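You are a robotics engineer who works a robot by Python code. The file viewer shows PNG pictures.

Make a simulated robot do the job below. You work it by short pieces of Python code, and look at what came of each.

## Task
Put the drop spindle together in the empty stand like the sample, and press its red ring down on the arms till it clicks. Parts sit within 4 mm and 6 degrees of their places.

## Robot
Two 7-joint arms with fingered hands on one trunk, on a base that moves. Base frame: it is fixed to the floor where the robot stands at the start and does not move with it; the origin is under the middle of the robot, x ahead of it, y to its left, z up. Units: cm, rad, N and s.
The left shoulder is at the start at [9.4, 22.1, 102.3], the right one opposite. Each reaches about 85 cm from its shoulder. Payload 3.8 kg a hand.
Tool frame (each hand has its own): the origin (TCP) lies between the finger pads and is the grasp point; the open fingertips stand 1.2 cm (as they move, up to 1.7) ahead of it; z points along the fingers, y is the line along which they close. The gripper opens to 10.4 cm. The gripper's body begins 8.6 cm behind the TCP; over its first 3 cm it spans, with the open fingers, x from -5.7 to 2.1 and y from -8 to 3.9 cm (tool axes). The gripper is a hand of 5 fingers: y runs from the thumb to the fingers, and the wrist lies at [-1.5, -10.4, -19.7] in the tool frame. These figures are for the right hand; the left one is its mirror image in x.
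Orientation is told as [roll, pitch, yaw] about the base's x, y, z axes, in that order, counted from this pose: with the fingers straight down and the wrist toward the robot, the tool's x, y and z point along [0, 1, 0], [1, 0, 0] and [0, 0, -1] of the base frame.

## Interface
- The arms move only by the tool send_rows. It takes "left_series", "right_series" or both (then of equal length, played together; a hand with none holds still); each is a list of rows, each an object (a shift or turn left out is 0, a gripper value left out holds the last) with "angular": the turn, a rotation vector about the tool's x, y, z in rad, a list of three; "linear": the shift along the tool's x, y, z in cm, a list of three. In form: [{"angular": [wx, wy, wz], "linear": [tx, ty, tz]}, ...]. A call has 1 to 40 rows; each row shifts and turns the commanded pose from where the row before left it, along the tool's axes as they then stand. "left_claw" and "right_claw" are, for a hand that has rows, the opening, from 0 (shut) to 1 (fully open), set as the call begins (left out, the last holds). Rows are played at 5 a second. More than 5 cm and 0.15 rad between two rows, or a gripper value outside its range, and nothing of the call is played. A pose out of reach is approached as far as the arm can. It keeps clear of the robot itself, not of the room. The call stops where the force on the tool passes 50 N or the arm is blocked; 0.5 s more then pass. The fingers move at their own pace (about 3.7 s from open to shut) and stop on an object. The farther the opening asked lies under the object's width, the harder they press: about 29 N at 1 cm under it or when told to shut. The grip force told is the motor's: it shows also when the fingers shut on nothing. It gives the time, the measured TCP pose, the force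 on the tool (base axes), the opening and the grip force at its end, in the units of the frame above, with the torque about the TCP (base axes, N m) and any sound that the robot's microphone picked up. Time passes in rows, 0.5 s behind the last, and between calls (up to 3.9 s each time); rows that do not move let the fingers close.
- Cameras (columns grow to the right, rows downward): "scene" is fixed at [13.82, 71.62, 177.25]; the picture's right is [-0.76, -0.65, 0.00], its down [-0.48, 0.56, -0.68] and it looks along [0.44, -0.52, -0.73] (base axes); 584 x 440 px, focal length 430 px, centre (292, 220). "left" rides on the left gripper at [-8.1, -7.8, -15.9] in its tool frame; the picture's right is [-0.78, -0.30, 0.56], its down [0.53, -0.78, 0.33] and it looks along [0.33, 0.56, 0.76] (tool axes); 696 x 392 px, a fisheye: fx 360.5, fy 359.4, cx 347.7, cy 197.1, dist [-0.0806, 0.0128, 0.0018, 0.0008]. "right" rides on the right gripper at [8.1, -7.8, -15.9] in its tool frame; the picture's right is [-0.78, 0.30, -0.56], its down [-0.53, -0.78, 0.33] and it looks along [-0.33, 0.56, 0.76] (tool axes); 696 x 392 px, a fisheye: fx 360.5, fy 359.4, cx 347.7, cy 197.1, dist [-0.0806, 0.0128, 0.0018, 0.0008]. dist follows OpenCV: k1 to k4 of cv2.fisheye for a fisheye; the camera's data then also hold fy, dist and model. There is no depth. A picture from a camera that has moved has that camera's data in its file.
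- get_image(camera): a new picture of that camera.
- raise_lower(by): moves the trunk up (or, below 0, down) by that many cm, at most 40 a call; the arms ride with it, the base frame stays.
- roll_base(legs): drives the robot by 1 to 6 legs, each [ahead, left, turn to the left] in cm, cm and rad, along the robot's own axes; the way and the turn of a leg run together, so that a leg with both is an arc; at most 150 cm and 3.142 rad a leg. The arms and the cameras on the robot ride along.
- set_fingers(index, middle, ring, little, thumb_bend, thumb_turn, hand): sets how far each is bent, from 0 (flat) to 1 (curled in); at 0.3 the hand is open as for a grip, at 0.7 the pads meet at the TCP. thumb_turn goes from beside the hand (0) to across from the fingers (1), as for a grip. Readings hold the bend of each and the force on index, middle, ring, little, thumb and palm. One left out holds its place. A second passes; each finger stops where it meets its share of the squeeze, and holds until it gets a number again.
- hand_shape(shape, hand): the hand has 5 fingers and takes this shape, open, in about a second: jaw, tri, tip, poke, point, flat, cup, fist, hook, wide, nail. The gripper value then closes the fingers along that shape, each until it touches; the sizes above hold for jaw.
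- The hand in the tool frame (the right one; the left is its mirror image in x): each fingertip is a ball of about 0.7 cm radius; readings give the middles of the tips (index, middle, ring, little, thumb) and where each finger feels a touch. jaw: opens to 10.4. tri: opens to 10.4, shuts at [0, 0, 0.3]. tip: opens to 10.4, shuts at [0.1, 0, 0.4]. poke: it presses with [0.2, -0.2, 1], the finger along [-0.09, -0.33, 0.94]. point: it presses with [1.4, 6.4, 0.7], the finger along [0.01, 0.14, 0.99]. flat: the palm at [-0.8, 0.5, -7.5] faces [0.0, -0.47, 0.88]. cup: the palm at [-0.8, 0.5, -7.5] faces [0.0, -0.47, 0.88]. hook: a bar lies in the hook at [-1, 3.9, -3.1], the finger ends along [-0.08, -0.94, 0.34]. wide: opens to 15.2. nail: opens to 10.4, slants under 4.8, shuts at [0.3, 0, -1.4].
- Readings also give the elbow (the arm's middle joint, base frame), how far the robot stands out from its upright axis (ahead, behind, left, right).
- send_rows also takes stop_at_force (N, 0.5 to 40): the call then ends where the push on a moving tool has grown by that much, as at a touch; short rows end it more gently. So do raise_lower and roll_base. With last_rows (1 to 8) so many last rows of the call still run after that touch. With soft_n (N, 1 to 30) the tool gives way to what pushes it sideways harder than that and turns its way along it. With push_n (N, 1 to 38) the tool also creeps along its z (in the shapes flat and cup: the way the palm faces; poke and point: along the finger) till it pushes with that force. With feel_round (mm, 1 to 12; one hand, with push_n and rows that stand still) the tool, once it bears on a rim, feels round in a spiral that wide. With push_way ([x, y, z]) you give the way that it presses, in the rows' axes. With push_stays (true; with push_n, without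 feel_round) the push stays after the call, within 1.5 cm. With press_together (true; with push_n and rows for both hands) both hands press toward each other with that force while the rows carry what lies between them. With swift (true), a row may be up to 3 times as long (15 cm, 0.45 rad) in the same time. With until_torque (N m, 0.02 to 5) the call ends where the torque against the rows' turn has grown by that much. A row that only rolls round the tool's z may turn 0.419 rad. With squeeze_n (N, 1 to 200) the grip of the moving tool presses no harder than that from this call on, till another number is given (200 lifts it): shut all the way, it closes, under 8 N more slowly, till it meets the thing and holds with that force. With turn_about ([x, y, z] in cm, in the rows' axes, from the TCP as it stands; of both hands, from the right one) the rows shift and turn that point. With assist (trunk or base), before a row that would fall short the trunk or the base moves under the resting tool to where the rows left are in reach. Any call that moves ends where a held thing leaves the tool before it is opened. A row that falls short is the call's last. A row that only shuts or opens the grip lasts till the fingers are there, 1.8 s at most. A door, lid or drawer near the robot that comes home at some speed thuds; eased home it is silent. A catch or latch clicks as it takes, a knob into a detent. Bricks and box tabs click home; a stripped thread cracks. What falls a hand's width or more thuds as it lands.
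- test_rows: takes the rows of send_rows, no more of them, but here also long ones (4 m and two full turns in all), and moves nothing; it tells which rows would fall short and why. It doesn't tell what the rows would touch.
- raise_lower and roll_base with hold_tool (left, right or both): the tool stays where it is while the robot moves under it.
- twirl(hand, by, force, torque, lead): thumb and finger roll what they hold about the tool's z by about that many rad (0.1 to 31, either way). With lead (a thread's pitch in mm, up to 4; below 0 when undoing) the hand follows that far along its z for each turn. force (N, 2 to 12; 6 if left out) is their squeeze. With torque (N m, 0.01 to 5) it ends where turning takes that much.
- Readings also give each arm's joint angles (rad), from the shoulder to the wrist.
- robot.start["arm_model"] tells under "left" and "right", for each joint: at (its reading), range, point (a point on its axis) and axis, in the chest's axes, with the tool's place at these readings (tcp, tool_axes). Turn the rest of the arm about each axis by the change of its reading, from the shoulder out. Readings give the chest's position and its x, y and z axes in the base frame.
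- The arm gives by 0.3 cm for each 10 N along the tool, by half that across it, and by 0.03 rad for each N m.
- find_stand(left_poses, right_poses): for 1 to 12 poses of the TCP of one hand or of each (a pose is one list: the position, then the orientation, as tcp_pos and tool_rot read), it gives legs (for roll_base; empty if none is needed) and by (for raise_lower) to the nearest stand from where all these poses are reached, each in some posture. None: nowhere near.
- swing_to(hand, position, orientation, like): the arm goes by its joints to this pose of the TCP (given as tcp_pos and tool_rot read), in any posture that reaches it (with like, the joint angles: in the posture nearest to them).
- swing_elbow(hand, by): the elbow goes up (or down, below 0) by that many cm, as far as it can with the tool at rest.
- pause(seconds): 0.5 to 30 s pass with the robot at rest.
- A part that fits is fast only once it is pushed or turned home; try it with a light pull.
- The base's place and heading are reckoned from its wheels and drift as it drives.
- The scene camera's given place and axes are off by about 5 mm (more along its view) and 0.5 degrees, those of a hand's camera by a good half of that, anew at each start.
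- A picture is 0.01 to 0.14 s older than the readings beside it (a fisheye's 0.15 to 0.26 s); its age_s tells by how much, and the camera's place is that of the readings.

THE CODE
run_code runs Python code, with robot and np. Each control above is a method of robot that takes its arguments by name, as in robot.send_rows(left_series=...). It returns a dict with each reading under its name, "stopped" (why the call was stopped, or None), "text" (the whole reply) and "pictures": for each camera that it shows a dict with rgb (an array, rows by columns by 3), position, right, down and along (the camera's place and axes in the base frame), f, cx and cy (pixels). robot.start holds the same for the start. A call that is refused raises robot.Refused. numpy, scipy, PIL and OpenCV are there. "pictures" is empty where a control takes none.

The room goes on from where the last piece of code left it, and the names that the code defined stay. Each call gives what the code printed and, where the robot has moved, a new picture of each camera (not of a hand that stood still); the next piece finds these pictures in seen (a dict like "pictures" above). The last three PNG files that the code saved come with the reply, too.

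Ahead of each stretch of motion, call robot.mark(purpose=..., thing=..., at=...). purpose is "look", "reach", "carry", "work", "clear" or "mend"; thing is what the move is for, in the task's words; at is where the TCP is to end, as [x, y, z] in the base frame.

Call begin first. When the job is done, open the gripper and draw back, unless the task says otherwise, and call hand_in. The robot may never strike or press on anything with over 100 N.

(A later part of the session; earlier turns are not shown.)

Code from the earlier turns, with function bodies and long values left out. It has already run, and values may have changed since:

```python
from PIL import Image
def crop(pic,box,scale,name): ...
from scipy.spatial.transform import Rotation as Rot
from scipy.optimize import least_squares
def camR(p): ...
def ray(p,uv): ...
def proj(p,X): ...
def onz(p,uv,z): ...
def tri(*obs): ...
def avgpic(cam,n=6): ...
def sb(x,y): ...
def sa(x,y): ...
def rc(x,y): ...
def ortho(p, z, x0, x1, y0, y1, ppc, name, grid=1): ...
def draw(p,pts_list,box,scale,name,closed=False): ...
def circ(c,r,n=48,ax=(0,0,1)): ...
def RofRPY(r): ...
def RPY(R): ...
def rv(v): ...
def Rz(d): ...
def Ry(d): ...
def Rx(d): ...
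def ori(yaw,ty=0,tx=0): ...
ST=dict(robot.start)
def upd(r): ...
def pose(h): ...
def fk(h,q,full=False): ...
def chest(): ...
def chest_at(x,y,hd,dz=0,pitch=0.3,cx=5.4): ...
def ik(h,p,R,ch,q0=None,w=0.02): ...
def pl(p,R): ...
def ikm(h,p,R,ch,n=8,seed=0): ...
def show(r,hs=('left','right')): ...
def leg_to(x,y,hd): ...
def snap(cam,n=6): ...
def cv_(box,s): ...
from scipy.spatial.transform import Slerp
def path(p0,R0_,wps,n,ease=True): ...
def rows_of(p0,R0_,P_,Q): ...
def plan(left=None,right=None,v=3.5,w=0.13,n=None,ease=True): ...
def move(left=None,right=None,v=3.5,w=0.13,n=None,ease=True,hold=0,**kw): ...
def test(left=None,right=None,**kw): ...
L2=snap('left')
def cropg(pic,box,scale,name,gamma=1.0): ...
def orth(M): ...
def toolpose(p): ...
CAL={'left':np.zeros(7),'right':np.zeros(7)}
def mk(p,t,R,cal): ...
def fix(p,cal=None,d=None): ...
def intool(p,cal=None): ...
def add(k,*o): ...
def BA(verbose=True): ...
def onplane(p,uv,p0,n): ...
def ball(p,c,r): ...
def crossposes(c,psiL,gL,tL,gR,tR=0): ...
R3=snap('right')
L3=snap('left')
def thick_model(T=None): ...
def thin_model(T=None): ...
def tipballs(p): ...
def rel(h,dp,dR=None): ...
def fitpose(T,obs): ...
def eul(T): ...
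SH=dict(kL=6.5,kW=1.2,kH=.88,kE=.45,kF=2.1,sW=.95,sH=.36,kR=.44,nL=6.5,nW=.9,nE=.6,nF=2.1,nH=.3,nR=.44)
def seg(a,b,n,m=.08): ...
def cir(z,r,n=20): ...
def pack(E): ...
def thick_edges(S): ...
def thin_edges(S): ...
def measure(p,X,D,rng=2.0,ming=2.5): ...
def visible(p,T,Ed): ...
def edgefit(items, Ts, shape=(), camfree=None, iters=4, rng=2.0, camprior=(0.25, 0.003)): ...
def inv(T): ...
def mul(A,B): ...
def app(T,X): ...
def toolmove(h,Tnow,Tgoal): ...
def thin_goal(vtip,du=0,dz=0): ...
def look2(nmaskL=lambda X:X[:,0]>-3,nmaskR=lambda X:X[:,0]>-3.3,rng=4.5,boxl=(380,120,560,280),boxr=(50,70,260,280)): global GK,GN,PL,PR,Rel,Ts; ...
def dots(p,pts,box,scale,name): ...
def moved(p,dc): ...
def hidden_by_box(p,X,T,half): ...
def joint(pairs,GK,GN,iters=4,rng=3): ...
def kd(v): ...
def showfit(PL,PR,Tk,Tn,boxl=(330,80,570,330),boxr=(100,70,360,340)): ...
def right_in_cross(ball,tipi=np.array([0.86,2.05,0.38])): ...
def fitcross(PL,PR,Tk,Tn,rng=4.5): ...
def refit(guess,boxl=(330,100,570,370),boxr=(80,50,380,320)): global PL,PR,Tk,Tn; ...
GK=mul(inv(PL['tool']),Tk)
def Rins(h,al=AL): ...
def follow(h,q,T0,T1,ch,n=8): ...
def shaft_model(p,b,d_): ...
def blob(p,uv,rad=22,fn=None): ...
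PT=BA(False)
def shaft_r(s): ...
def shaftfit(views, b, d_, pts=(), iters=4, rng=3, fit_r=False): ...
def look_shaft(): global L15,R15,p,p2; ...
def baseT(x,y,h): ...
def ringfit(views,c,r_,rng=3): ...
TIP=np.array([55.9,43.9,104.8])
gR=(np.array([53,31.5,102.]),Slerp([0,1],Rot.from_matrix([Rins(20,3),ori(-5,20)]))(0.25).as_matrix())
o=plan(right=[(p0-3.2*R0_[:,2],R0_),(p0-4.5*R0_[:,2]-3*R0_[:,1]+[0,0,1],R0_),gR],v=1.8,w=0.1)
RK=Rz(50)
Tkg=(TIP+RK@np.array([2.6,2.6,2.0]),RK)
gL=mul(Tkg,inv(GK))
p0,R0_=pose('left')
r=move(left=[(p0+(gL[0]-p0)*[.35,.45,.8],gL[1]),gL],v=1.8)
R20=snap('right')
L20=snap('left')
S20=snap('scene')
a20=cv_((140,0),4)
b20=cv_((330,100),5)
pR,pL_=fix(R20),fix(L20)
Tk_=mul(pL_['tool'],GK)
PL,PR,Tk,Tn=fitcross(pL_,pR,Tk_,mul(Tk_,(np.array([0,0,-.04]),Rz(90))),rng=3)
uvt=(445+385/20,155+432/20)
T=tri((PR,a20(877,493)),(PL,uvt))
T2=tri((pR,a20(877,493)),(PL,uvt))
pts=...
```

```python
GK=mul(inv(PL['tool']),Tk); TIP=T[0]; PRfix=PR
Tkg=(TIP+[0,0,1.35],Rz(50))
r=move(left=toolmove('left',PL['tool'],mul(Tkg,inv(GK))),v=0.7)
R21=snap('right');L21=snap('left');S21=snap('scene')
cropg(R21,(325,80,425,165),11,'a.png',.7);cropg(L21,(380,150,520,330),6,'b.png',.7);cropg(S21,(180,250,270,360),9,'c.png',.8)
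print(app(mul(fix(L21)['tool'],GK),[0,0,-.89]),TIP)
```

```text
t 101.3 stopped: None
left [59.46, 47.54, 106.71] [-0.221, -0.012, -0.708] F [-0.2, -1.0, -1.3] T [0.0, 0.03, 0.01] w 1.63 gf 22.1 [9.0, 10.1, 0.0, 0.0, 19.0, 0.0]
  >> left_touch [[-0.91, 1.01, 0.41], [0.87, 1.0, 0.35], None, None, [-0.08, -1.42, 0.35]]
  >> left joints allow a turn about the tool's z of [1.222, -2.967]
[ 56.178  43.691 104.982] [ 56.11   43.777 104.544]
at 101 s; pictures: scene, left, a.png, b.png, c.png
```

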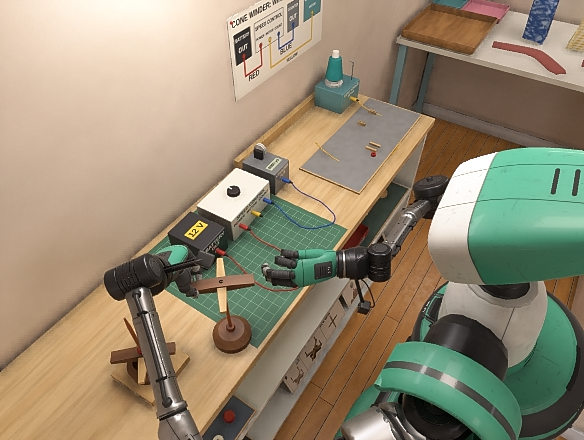

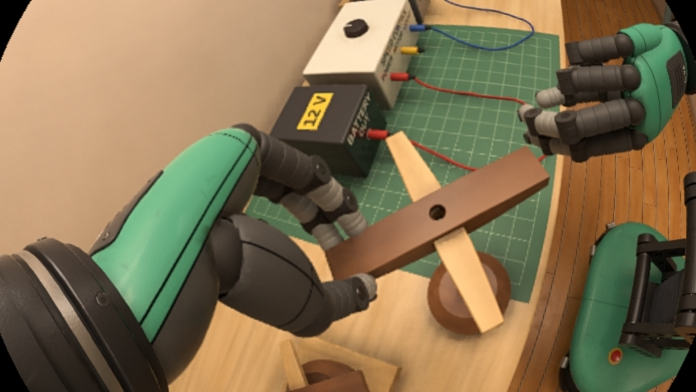

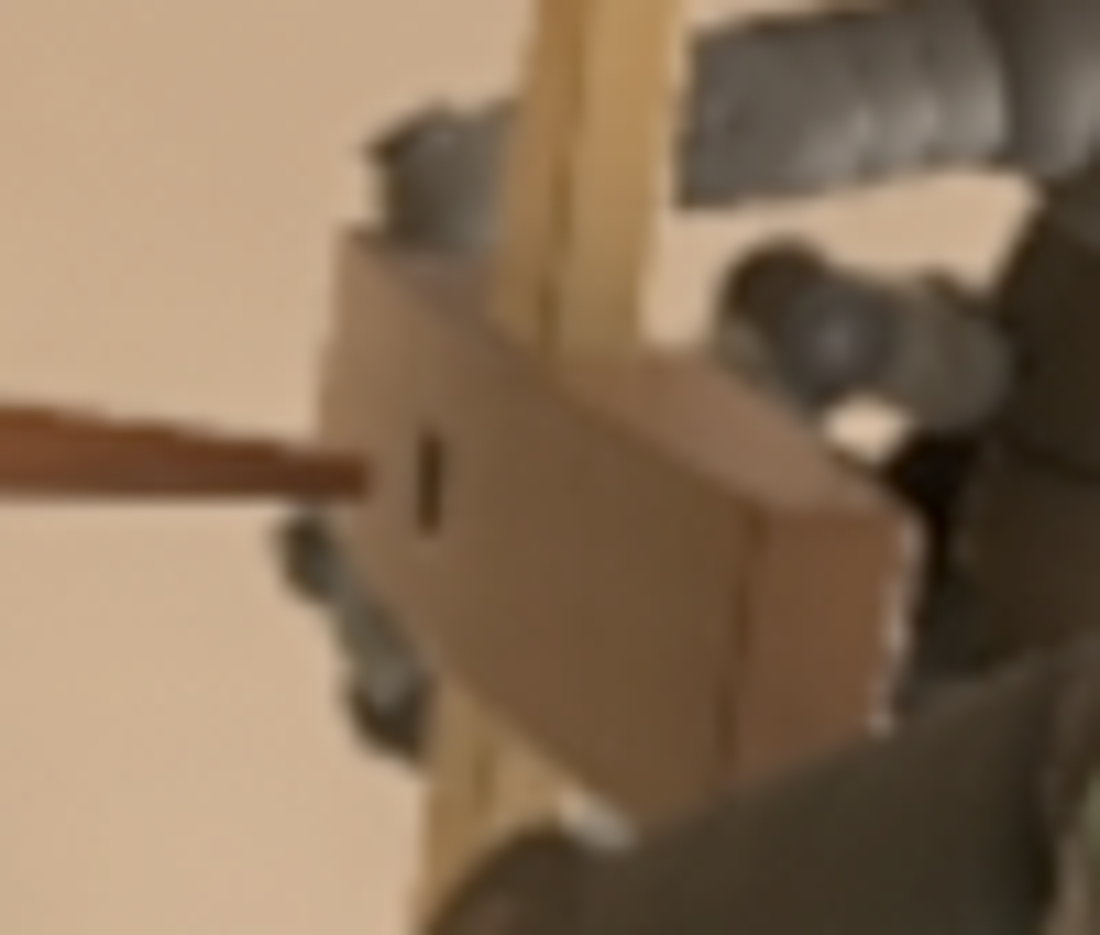

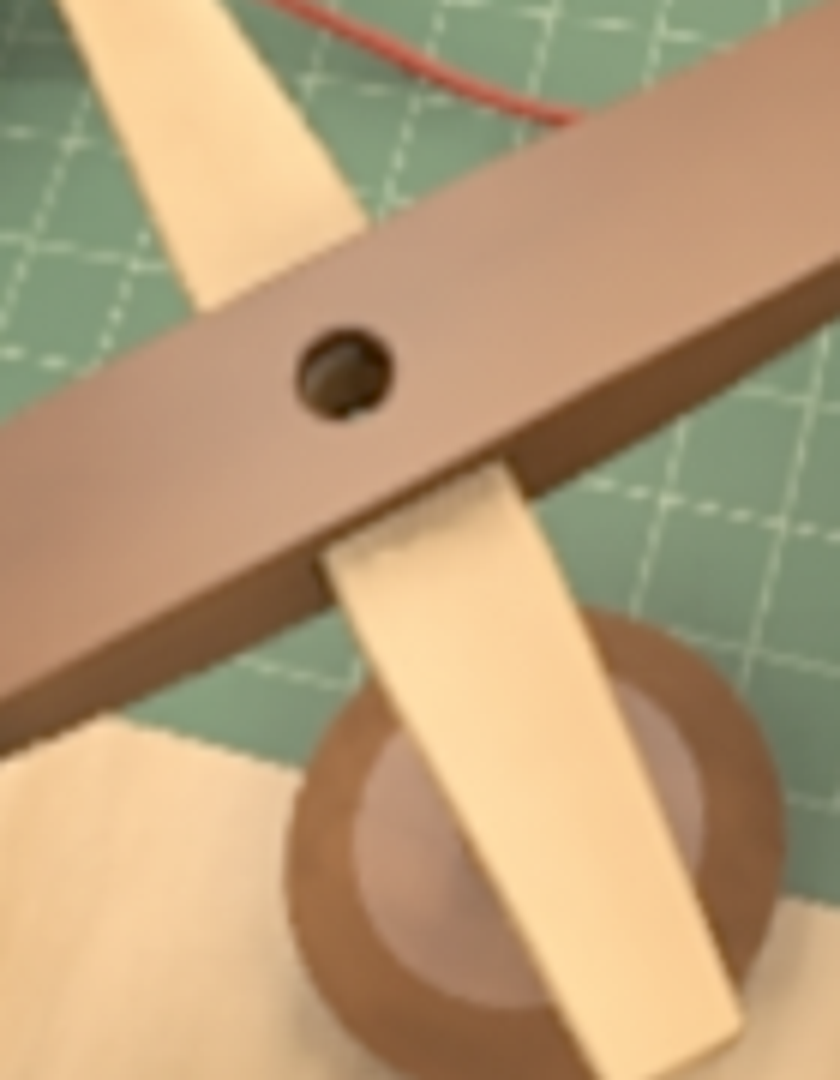

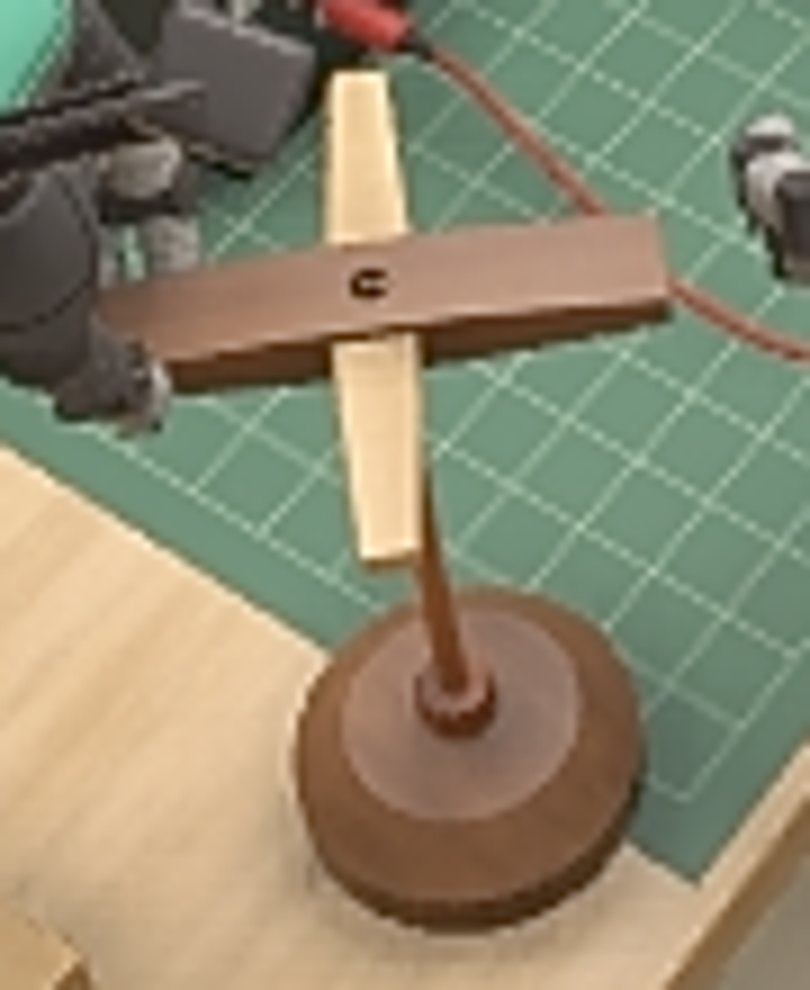

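```python
r=move(left=rel('left',[0,0,-5.0]),v=0.3,ease=False,stop_at_force=2.2)
def look_cross():
    global PL,PR,Tk,Tn,R22,L22
    R22=snap('right');L22=snap('left'); PL=fix(L22);PR=fix(R22)
    T,_,_=edgefit([(PL,'k',thick_edges,lambda X:(X[:,0]<3)&(np.abs(X[:,0])>1.2))],{'k':mul(PL['tool'],GK)},rng=5,iters=4);Tk=T['k']
    print(eul(Tk),'in grip',eul(mul(inv(mul(PL['tool'],GK)),Tk)))
    cropg(R22,(100,20,400,200),5,'a.png',.8);cropg(L22,(330,100,570,350),4,'b.png',.8)
look_cross()
```

```text
t 105.2 stopped: None
left [59.47, 47.47, 101.64] [-0.221, -0.011, -0.706] F [0.2, -0.5, -0.8] T [-0.01, -0.01, 0.02] w 1.63 gf 21.8 [9.2, 11.1, 0.0, 0.1, 20.3, 0.0]
  >> left_touch [[-0.93, 1.03, 0.27], [0.89, 1.06, 0.38], None, None, [0.08, -1.38, 0.31]]
  >> left joints allow a turn about the tool's z of [1.396, -3.316]
n 70 med px 0.08274544014299294 dc [0. 0. 0. 0. 0. 0.] {}
(array([ 56.07,  43.61, 100.79]), array([49.2,  0.1,  0.2])) in grip (array([-0.03,  0.07, -0.03]), array([-1. ,  0.1,  0.1]))
at 105 s; pictures: scene, left, a.png, b.png
```

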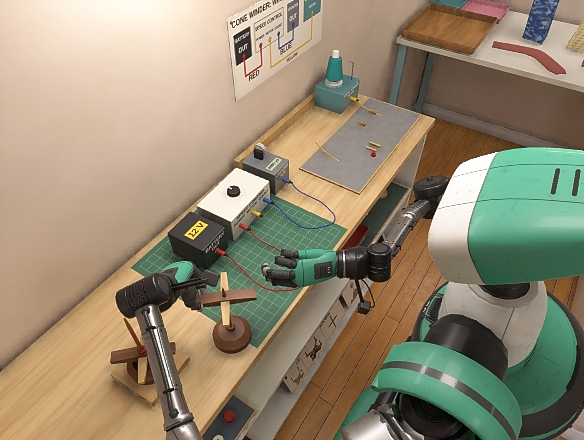

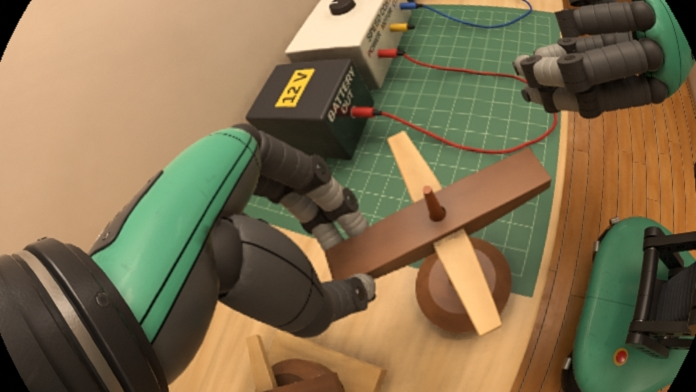

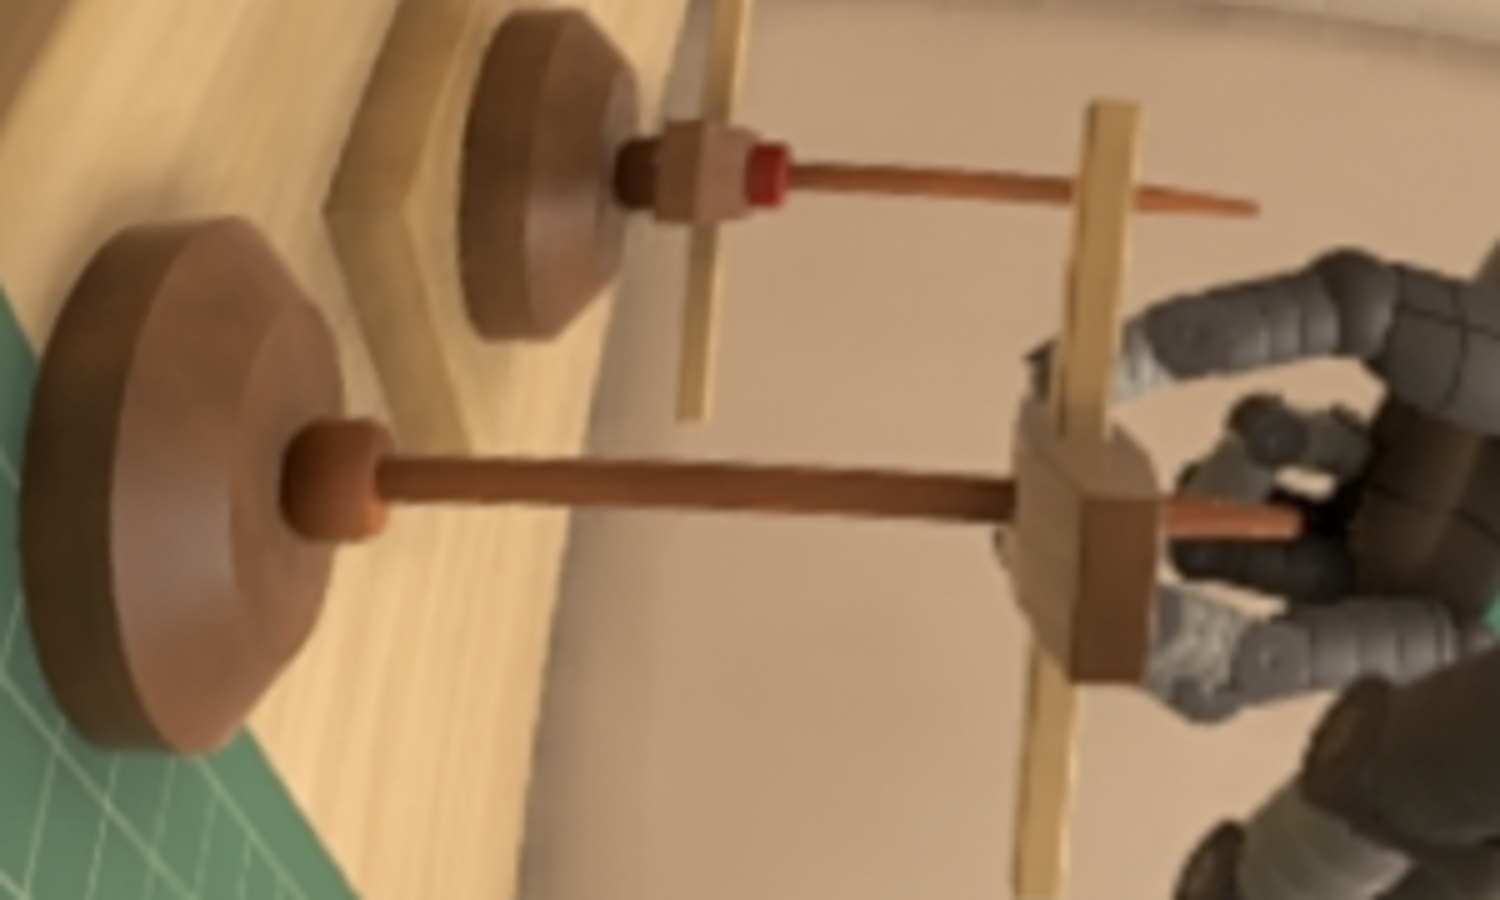

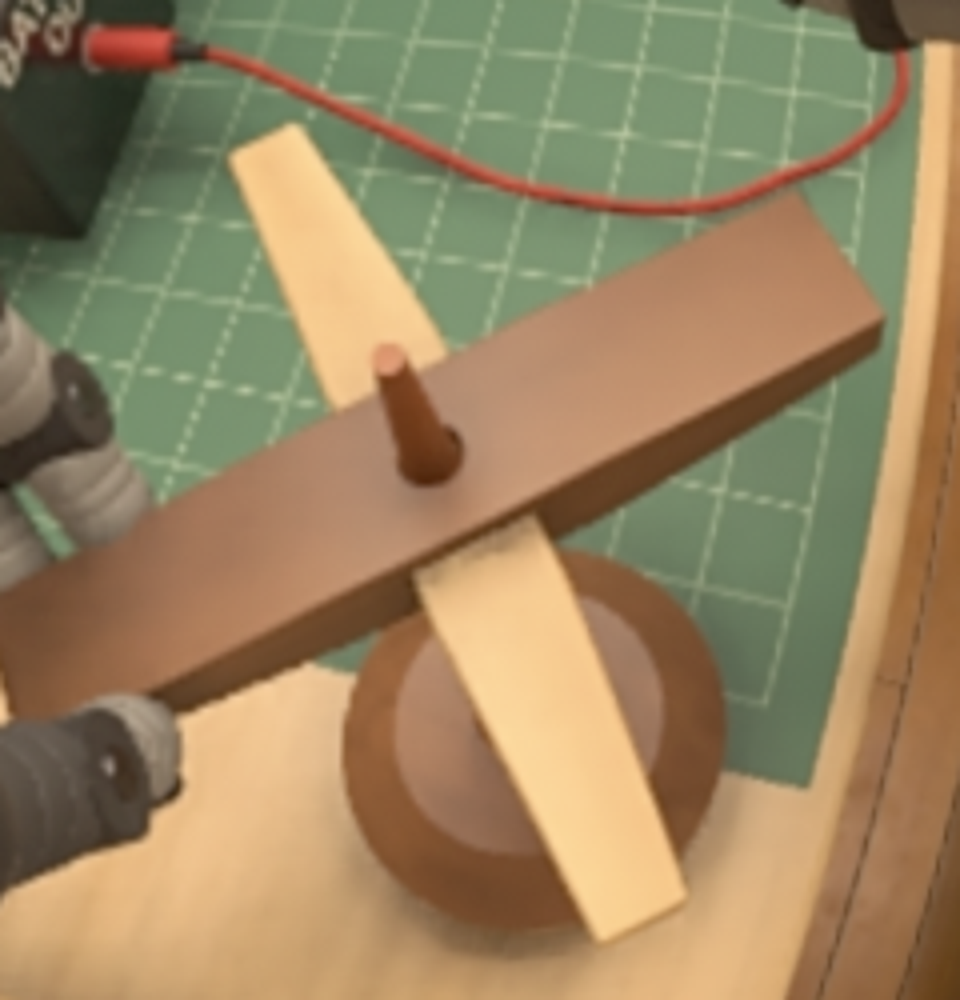

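```python
def circfit1(p,c,r_):
    c=np.array(c,float);X,D=cir(0,1,72)
    for it in range(4):
        m,nv,g_=measure(p,c+r_*X,D,4 if it<2 else 1.3,ming=3); g_&=~hidden_by_box(p,c+r_*X,Tk,(1.2,6.8,.4))
        s=least_squares(lambda x:np.sum((proj(p,np.r_[x,c[2]]+r_*X)-m)*nv,1)[g_]/.3,c[:2],loss='soft_l1'); c[:2]=s.x
    return c
cS=circfit1(PL,[55.95,43.9,88.2],2.98);print(cS); dl=cS-Tk[0]; print(dl)
dl=np.clip(dl,-0.3,0.3)
o=plan(left=rel('left',[dl[0],dl[1],-9.4]),v=0.5,ease=False)
Rl=pose('left')[1]; o['left_series']+=[{'linear':(Rl.T@[0,0,-0.12]).tolist()} for _ in range(9)]
r=robot.send_rows(**o,stop_at_force=2.2);show(r,['left'])
look_cross()
```

```text
[55.961 43.835 88.2  ]
[ -0.108   0.228 -12.594]
t 111.1 stopped: None
left [59.33, 47.65, 91.3] [-0.22, -0.013, -0.708] F [1.0, -0.6, 0.2] T [0.02, 0.03, -0.03] w 1.67 gf 22.1 [9.9, 10.5, 0.1, 0.0, 20.5, 0.1]
  >> left_touch [[-0.89, 0.99, 0.26], [1.03, 1.02, 0.4], None, None, [0.02, -1.41, 0.3]]
  >> left joints allow a turn about the tool's z of [1.571, -3.665]
n 72 med px 0.10400352655106232 dc [0. 0. 0. 0. 0. 0.] {}
(array([56.04, 43.78, 90.52]), array([50.6, -0.3,  1. ])) in grip (array([0.02, 0.01, 0.08]), array([ 0.5, -0.2,  0.9]))
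at 111 s; pictures: scene, left, a.png, b.png
```

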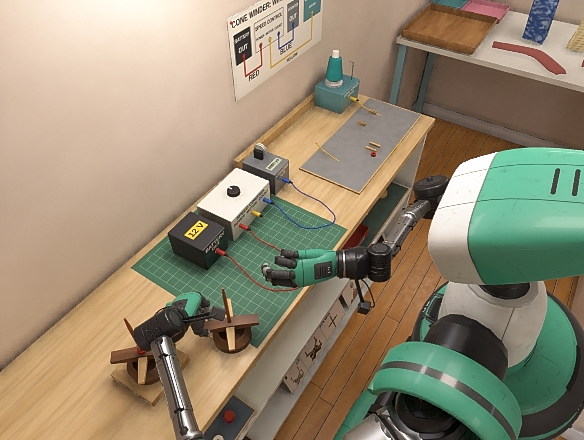

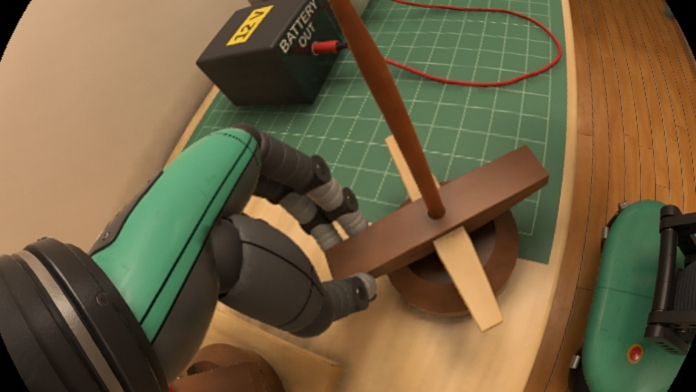

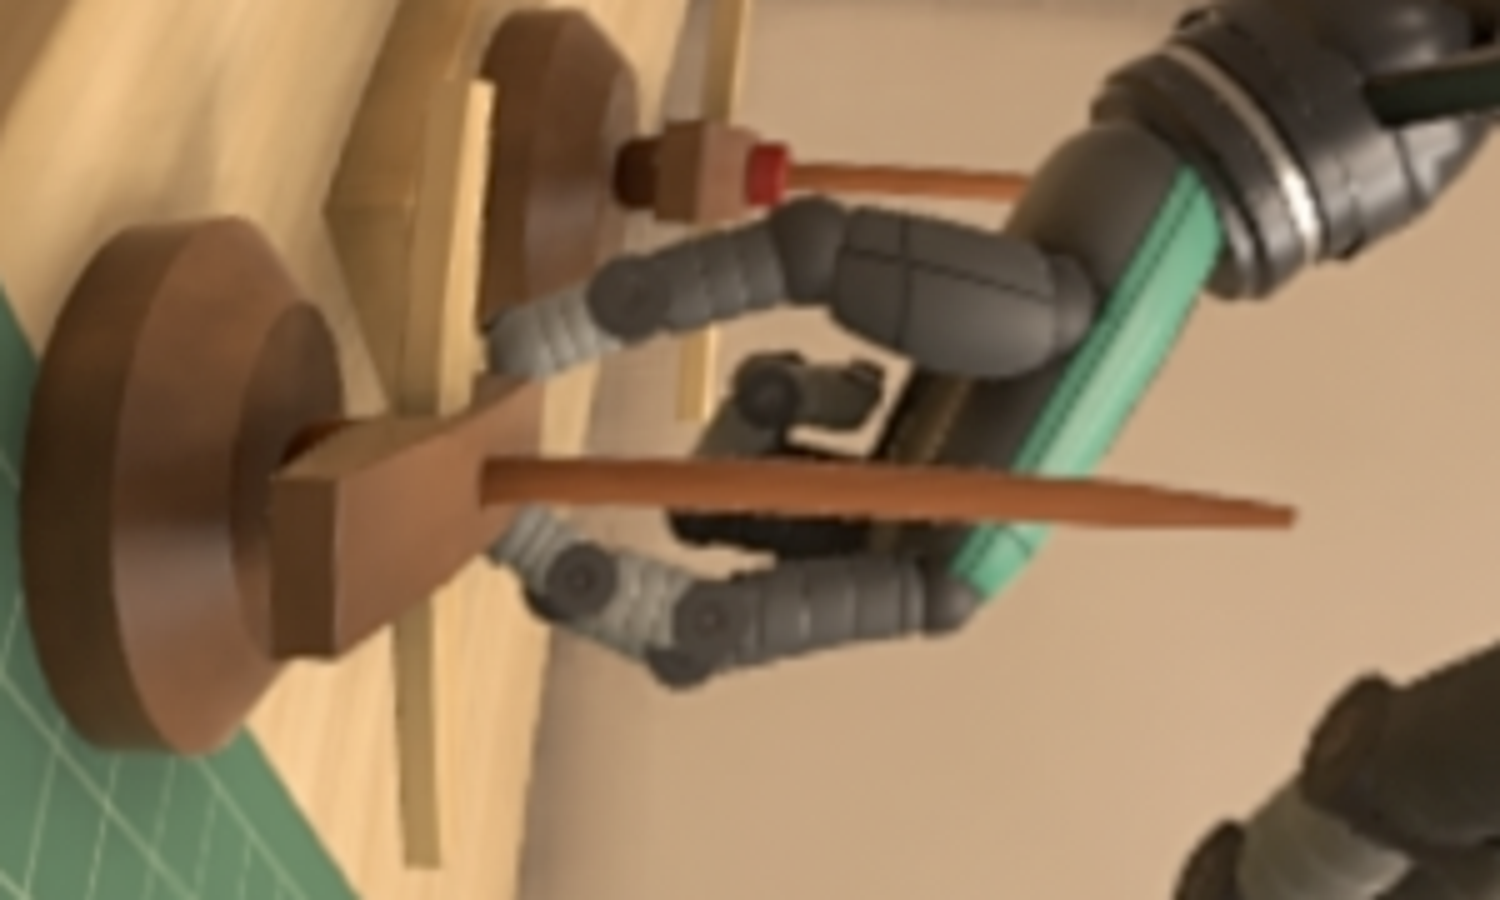

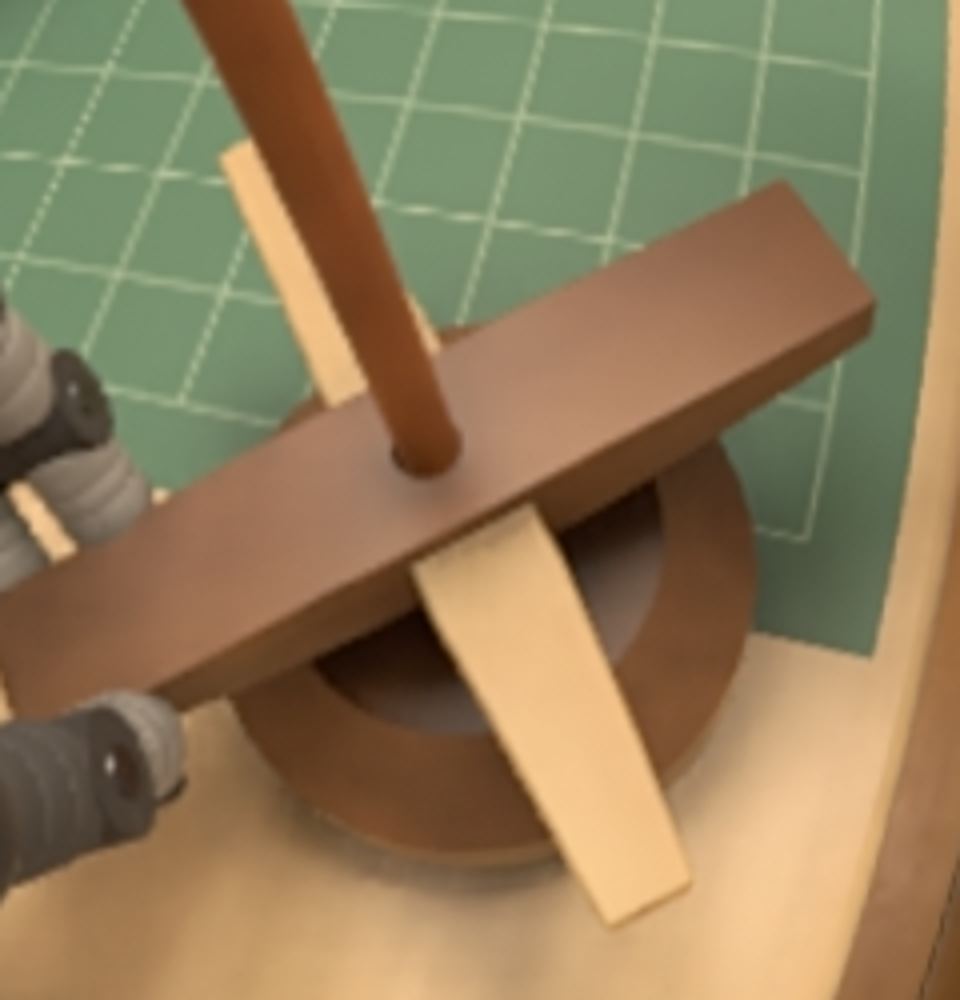

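```python
RC=PT['ring'].copy();print(RC)
def ring_model(c,ax=(0,0,1),h=1.0,ro=.93):
    ax=np.array(ax,float); return [circ(c+ax*h/2,ro,ax=ax),circ(c+ax*h/2,.44,ax=ax),circ(c-ax*h/2,ro,ax=ax)]
ims=[]
for P_ in (L3,R3,L2):
    q=fix(P_);u=proj(q,RC).astype(int);ims.append(draw(q,ring_model(RC-[0,0,.47]),(u[0]-20,u[1]-20,u[0]+22,u[1]+26),11,None))
Image.fromarray(np.hstack(ims)).save('a.png')
RG=ori(-8,25)
test(right=[([62,-10,99],RG),([67.5,-33.8,90.5],RG)],v=4.9,w=.145)
test(right=[([62,-10,99],RG),([68,-34.5,86.9],RG)],v=4.9,w=.145)
print(ik('right',[67.5,-33.8,87],RG,chest()))
for t in ([51,58,106],[52,57,105]):
    q=mk(L22,np.array(t,float),ori(-42,-12),CAL['left']);print(proj(q,[TIP+[0,0,3],TIP,TIP-[0,0,12.5]]).round())
```

```text
[ 67.434 -33.806  86.625]
right hand would fall short: row 5, 6, 7, 8 (row 5: joint 4 at its end (1 is at the shoulder); short by 3.1 cm and 0.14 rad; another posture of the arm reaches the last pose; with assist the robot looks for a place from which the rows are in reach)
right fingertips at the last pose, as now bent (base frame): [[69.9, -33.1, 90.3], [69.6, -34.7, 89.5], [66.1, -38.3, 94.2], [65.8, -39.5, 94.3], [65.1, -33.3, 90.0]]
right hand would fall short: row 5, 6, 7, 8 (row 5: joint 4 at its end (1 is at the shoulder); short by 3.1 cm and 0.14 rad; another posture of the arm reaches the last pose; with assist the robot looks for a place from which the rows are in reach)
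right fingertips at the last pose, as now bent (base frame): [[70.3, -33.9, 86.7], [70.1, -35.5, 85.9], [66.6, -39.0, 90.6], [66.3, -40.2, 90.8], [65.6, -34.1, 86.4]]
(array([ 0.604,  0.955,  0.205,  0.866,  1.298, -1.246, -0.344]), np.float64(9.124232337010725e-05), array([ 29.045, -22.833, 102.582]), np.float64(0.7612141590354464))
[[373.  42.]
 [386.  70.]
 [423. 154.]]
[[374.  42.]
 [388.  71.]
 [426. 159.]]
at 111 s; pictures: scene, a.png
```

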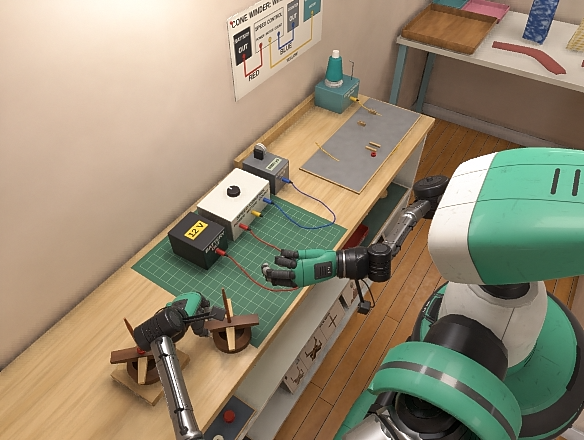

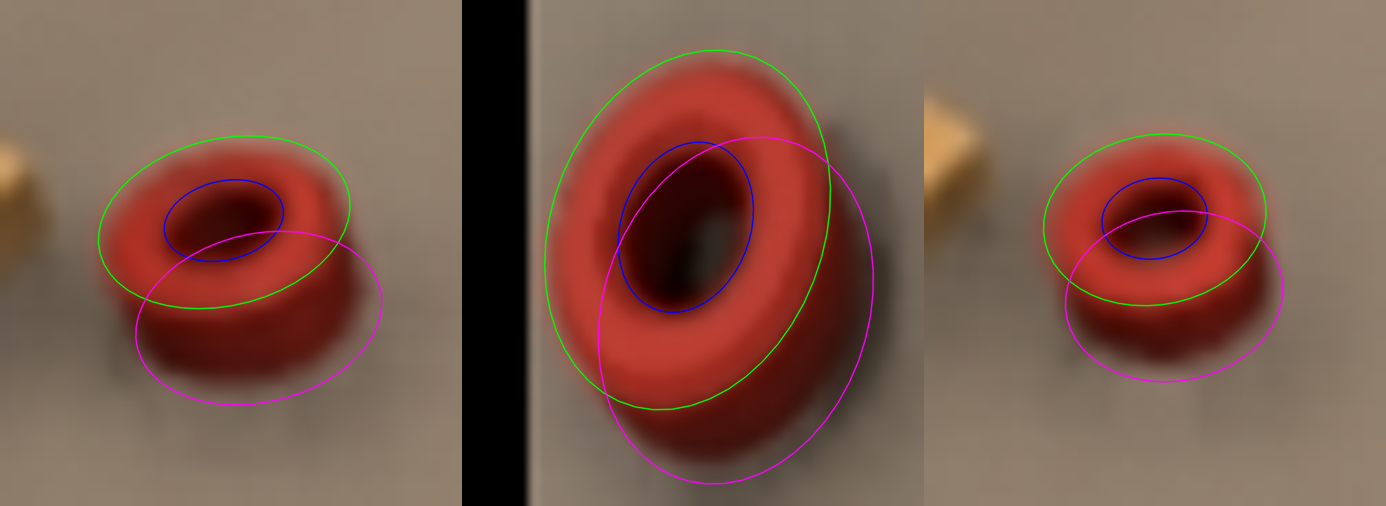

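```python
p0,R0_=pose('right');sl=Slerp([0,1],Rot.from_matrix([R0_,RG]))
wR=[([64,14,100],sl(.35).as_matrix()),([68,-12,96],sl(.8).as_matrix()),([67.5,-33.8,90.0],RG)]
t_=test(right=wR,v=4.6,w=.14)
assert 'every row' in t_['text']
gL=(np.array([51.5,57.5,105.5]),ori(-42,-12))
robot.mark(purpose='clear',thing='the crossed arms',at=gL[0].tolist())
o=plan(left=[rel('left',[0.1,0.2,3.2]),gL],v=2.4,w=0.1);o['left_series']=[{} for _ in range(5)]+o['left_series']
r=robot.send_rows(**o,left_claw=0.42);show(r,['left'])
assert r['stopped'] is None
R23=snap('right');L23=snap('left')
robot.mark(purpose='reach',thing='the red ring',at=[67.5,-33.9,87.0])
r=robot.hand_shape(shape='tip',hand='right');show(r,['right'])
r=move(right=wR,v=4.6,w=.14,right_claw=0.29);print(ST['right_fingertips'],ST['right_joint angles'])
R24=snap('right')
cropg(R23,(100,20,400,200),5,'a.png',.8)
p=fix(R24);draw(p,ring_model(RC-[0,0,.47],ro=.9)+tipballs(p),(220,160,420,360),5,'b.png');
```

```text
every row is in reach
right fingertips at the last pose, as now bent (base frame): [[69.8, -33.2, 89.8], [69.6, -34.8, 89.0], [66.1, -38.3, 93.7], [65.8, -39.5, 93.8], [65.1, -33.4, 89.5]]
t 116.3 stopped: None
left [51.64, 57.74, 105.49] [-0.215, -0.008, -0.731] F [-0.2, 0.5, -0.3] T [0.0, 0.03, 0.03] w 4.41 gf 0.0 [0.0, 0.0, 0.0, 0.1, 0.1, 0.0]
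  >> left joints allow a turn about the tool's z of [1.222, -3.316]
t 117.2 stopped: None
right [53.07, 31.56, 101.95] [-1.149, -0.378, 1.51] F [0.4, -0.1, 0.4] T [-0.01, -0.02, 0.04] w 9.18 gf 0.2 [0.0, 0.0, 0.0, 0.0, 0.1, 0.0]
t 122.0 stopped: None
right [67.47, -33.8, 89.77] [0.44, 0.001, -0.141] F [-0.1, 0.0, -0.4] T [0.01, 0.01, -0.01] w 3.12 gf 0.0 [0.0, 0.1, 0.1, 0.1, 0.0, 0.1]
  >> right joints allow a turn about the tool's z of [1.745, -0.349]
[[0.1, 2.25, 0.45], [-0.91, -0.43, -4.76], [-2.54, -0.75, -5.5], [-3.6, -0.79, -6.14], [-0.1, -2.35, 0.25]] [0.995, 1.361, -0.944, 0.902, 2.14, -0.939, -0.353]
at 122 s; pictures: scene, right, left, a.png, b.png
```

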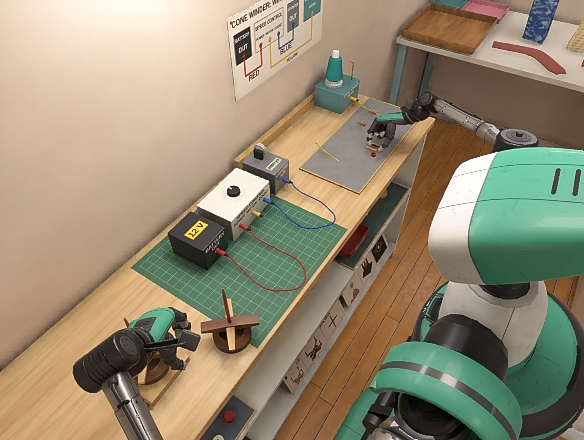

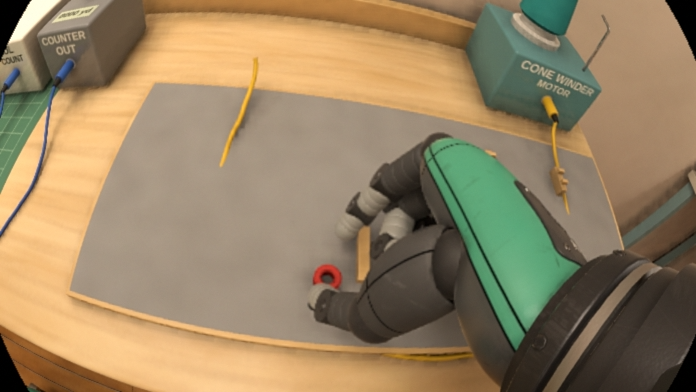

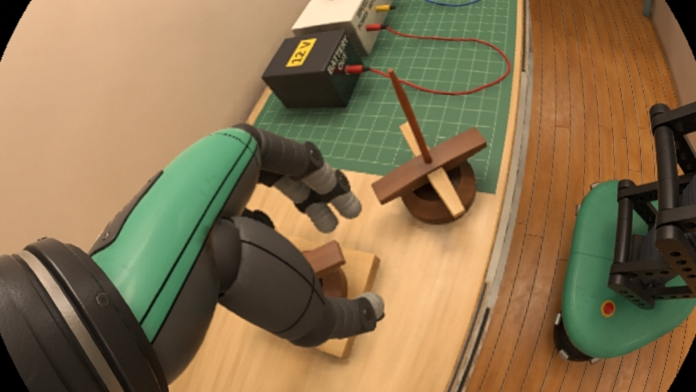

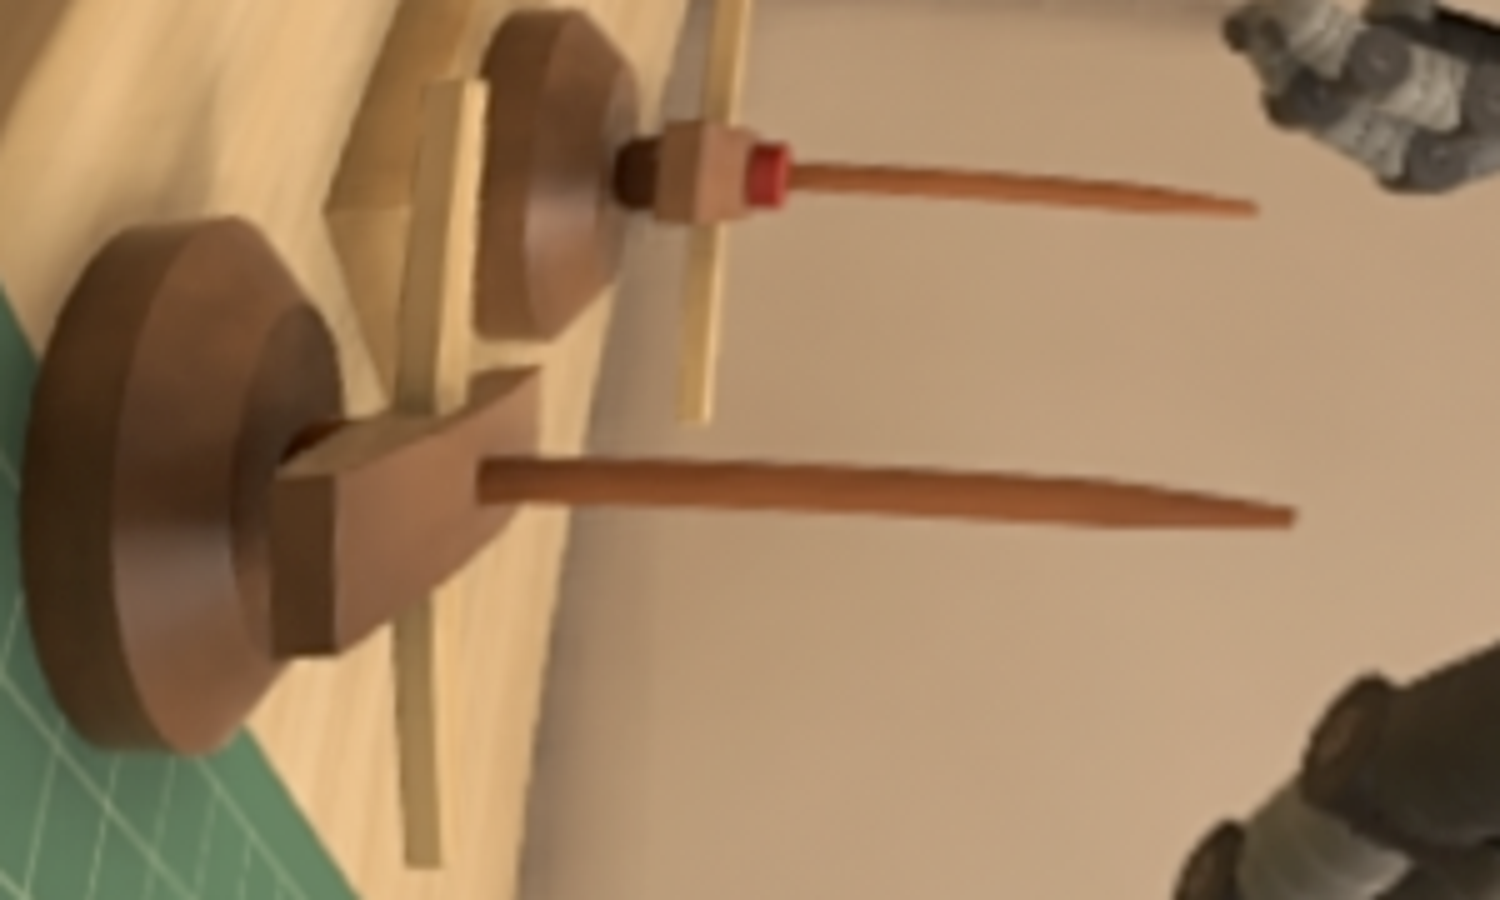

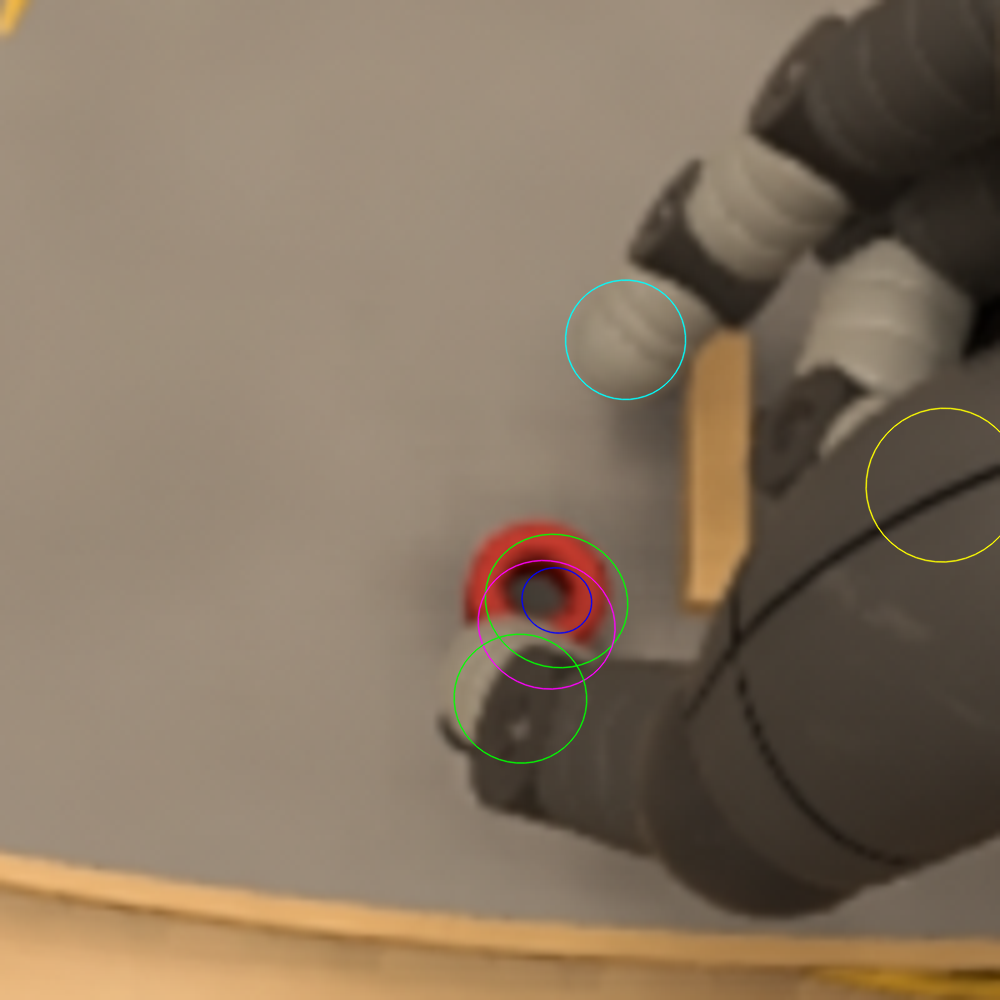

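```python
a24=cv_((220,160),5)
rc_=onz(p,a24(539,587),86.65);print(rc_)
PIN=np.array([0.05,-0.1,0.36])
now=app(p['tool'],PIN);dl=rc_-now;print(dl)
o=plan(right=rel('right',[dl[0],dl[1],dl[2]+0.55]),v=0.5,ease=False)
Rr=pose('right')[1]; o['right_series']+=[{'linear':(Rr.T@[0,0,-0.1]).tolist()} for _ in range(10)]
r=robot.send_rows(**o,stop_at_force=2.2);show(r,['right']);print(ST['right_fingertips'])
R25=snap('right');p=fix(R25);print(app(p['tool'],np.array(ST['right_fingertips']))[[0,4]])
draw(p,ring_model(rc_-[0,0,.5],ro=.9)+tipballs(p),(260,190,400,330),8,'b.png');
```

```text
[ 67.555 -33.56   86.65 ]
[ 0.129  0.004 -2.913]
t 125.0 stopped: stopped in row 12 (right hand): the force on the tool changed by as much as was asked; the commanded pose now lies on the row's line, as far along as the tool got
right [67.65, -33.87, 87.03] [0.44, 0.001, -0.141] F [-0.4, -0.4, 0.4] T [0.04, -0.01, 0.0] w 3.25 gf 0.0 [0.1, 0.1, 0.1, 0.1, 0.7, 0.0]
  >> right_touch [None, None, None, None, [-0.59, -2.48, 1.17]]
  >> right joints allow a turn about the tool's z of [1.745, -0.349]
  >> stopped in row 12 (right hand) the force on the tool changed by as much as was asked; the commanded pose now lies on the row's line, as far along as the tool got
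[[0.1, 2.25, 0.45], [-0.91, -0.43, -4.76], [-2.54, -0.75, -5.5], [-3.6, -0.79, -6.14], [-0.1, -2.35, 0.25]]
[[ 69.953 -33.883  86.657]
 [ 65.361 -33.504  86.763]]
at 125 s; pictures: scene, right, b.png
```

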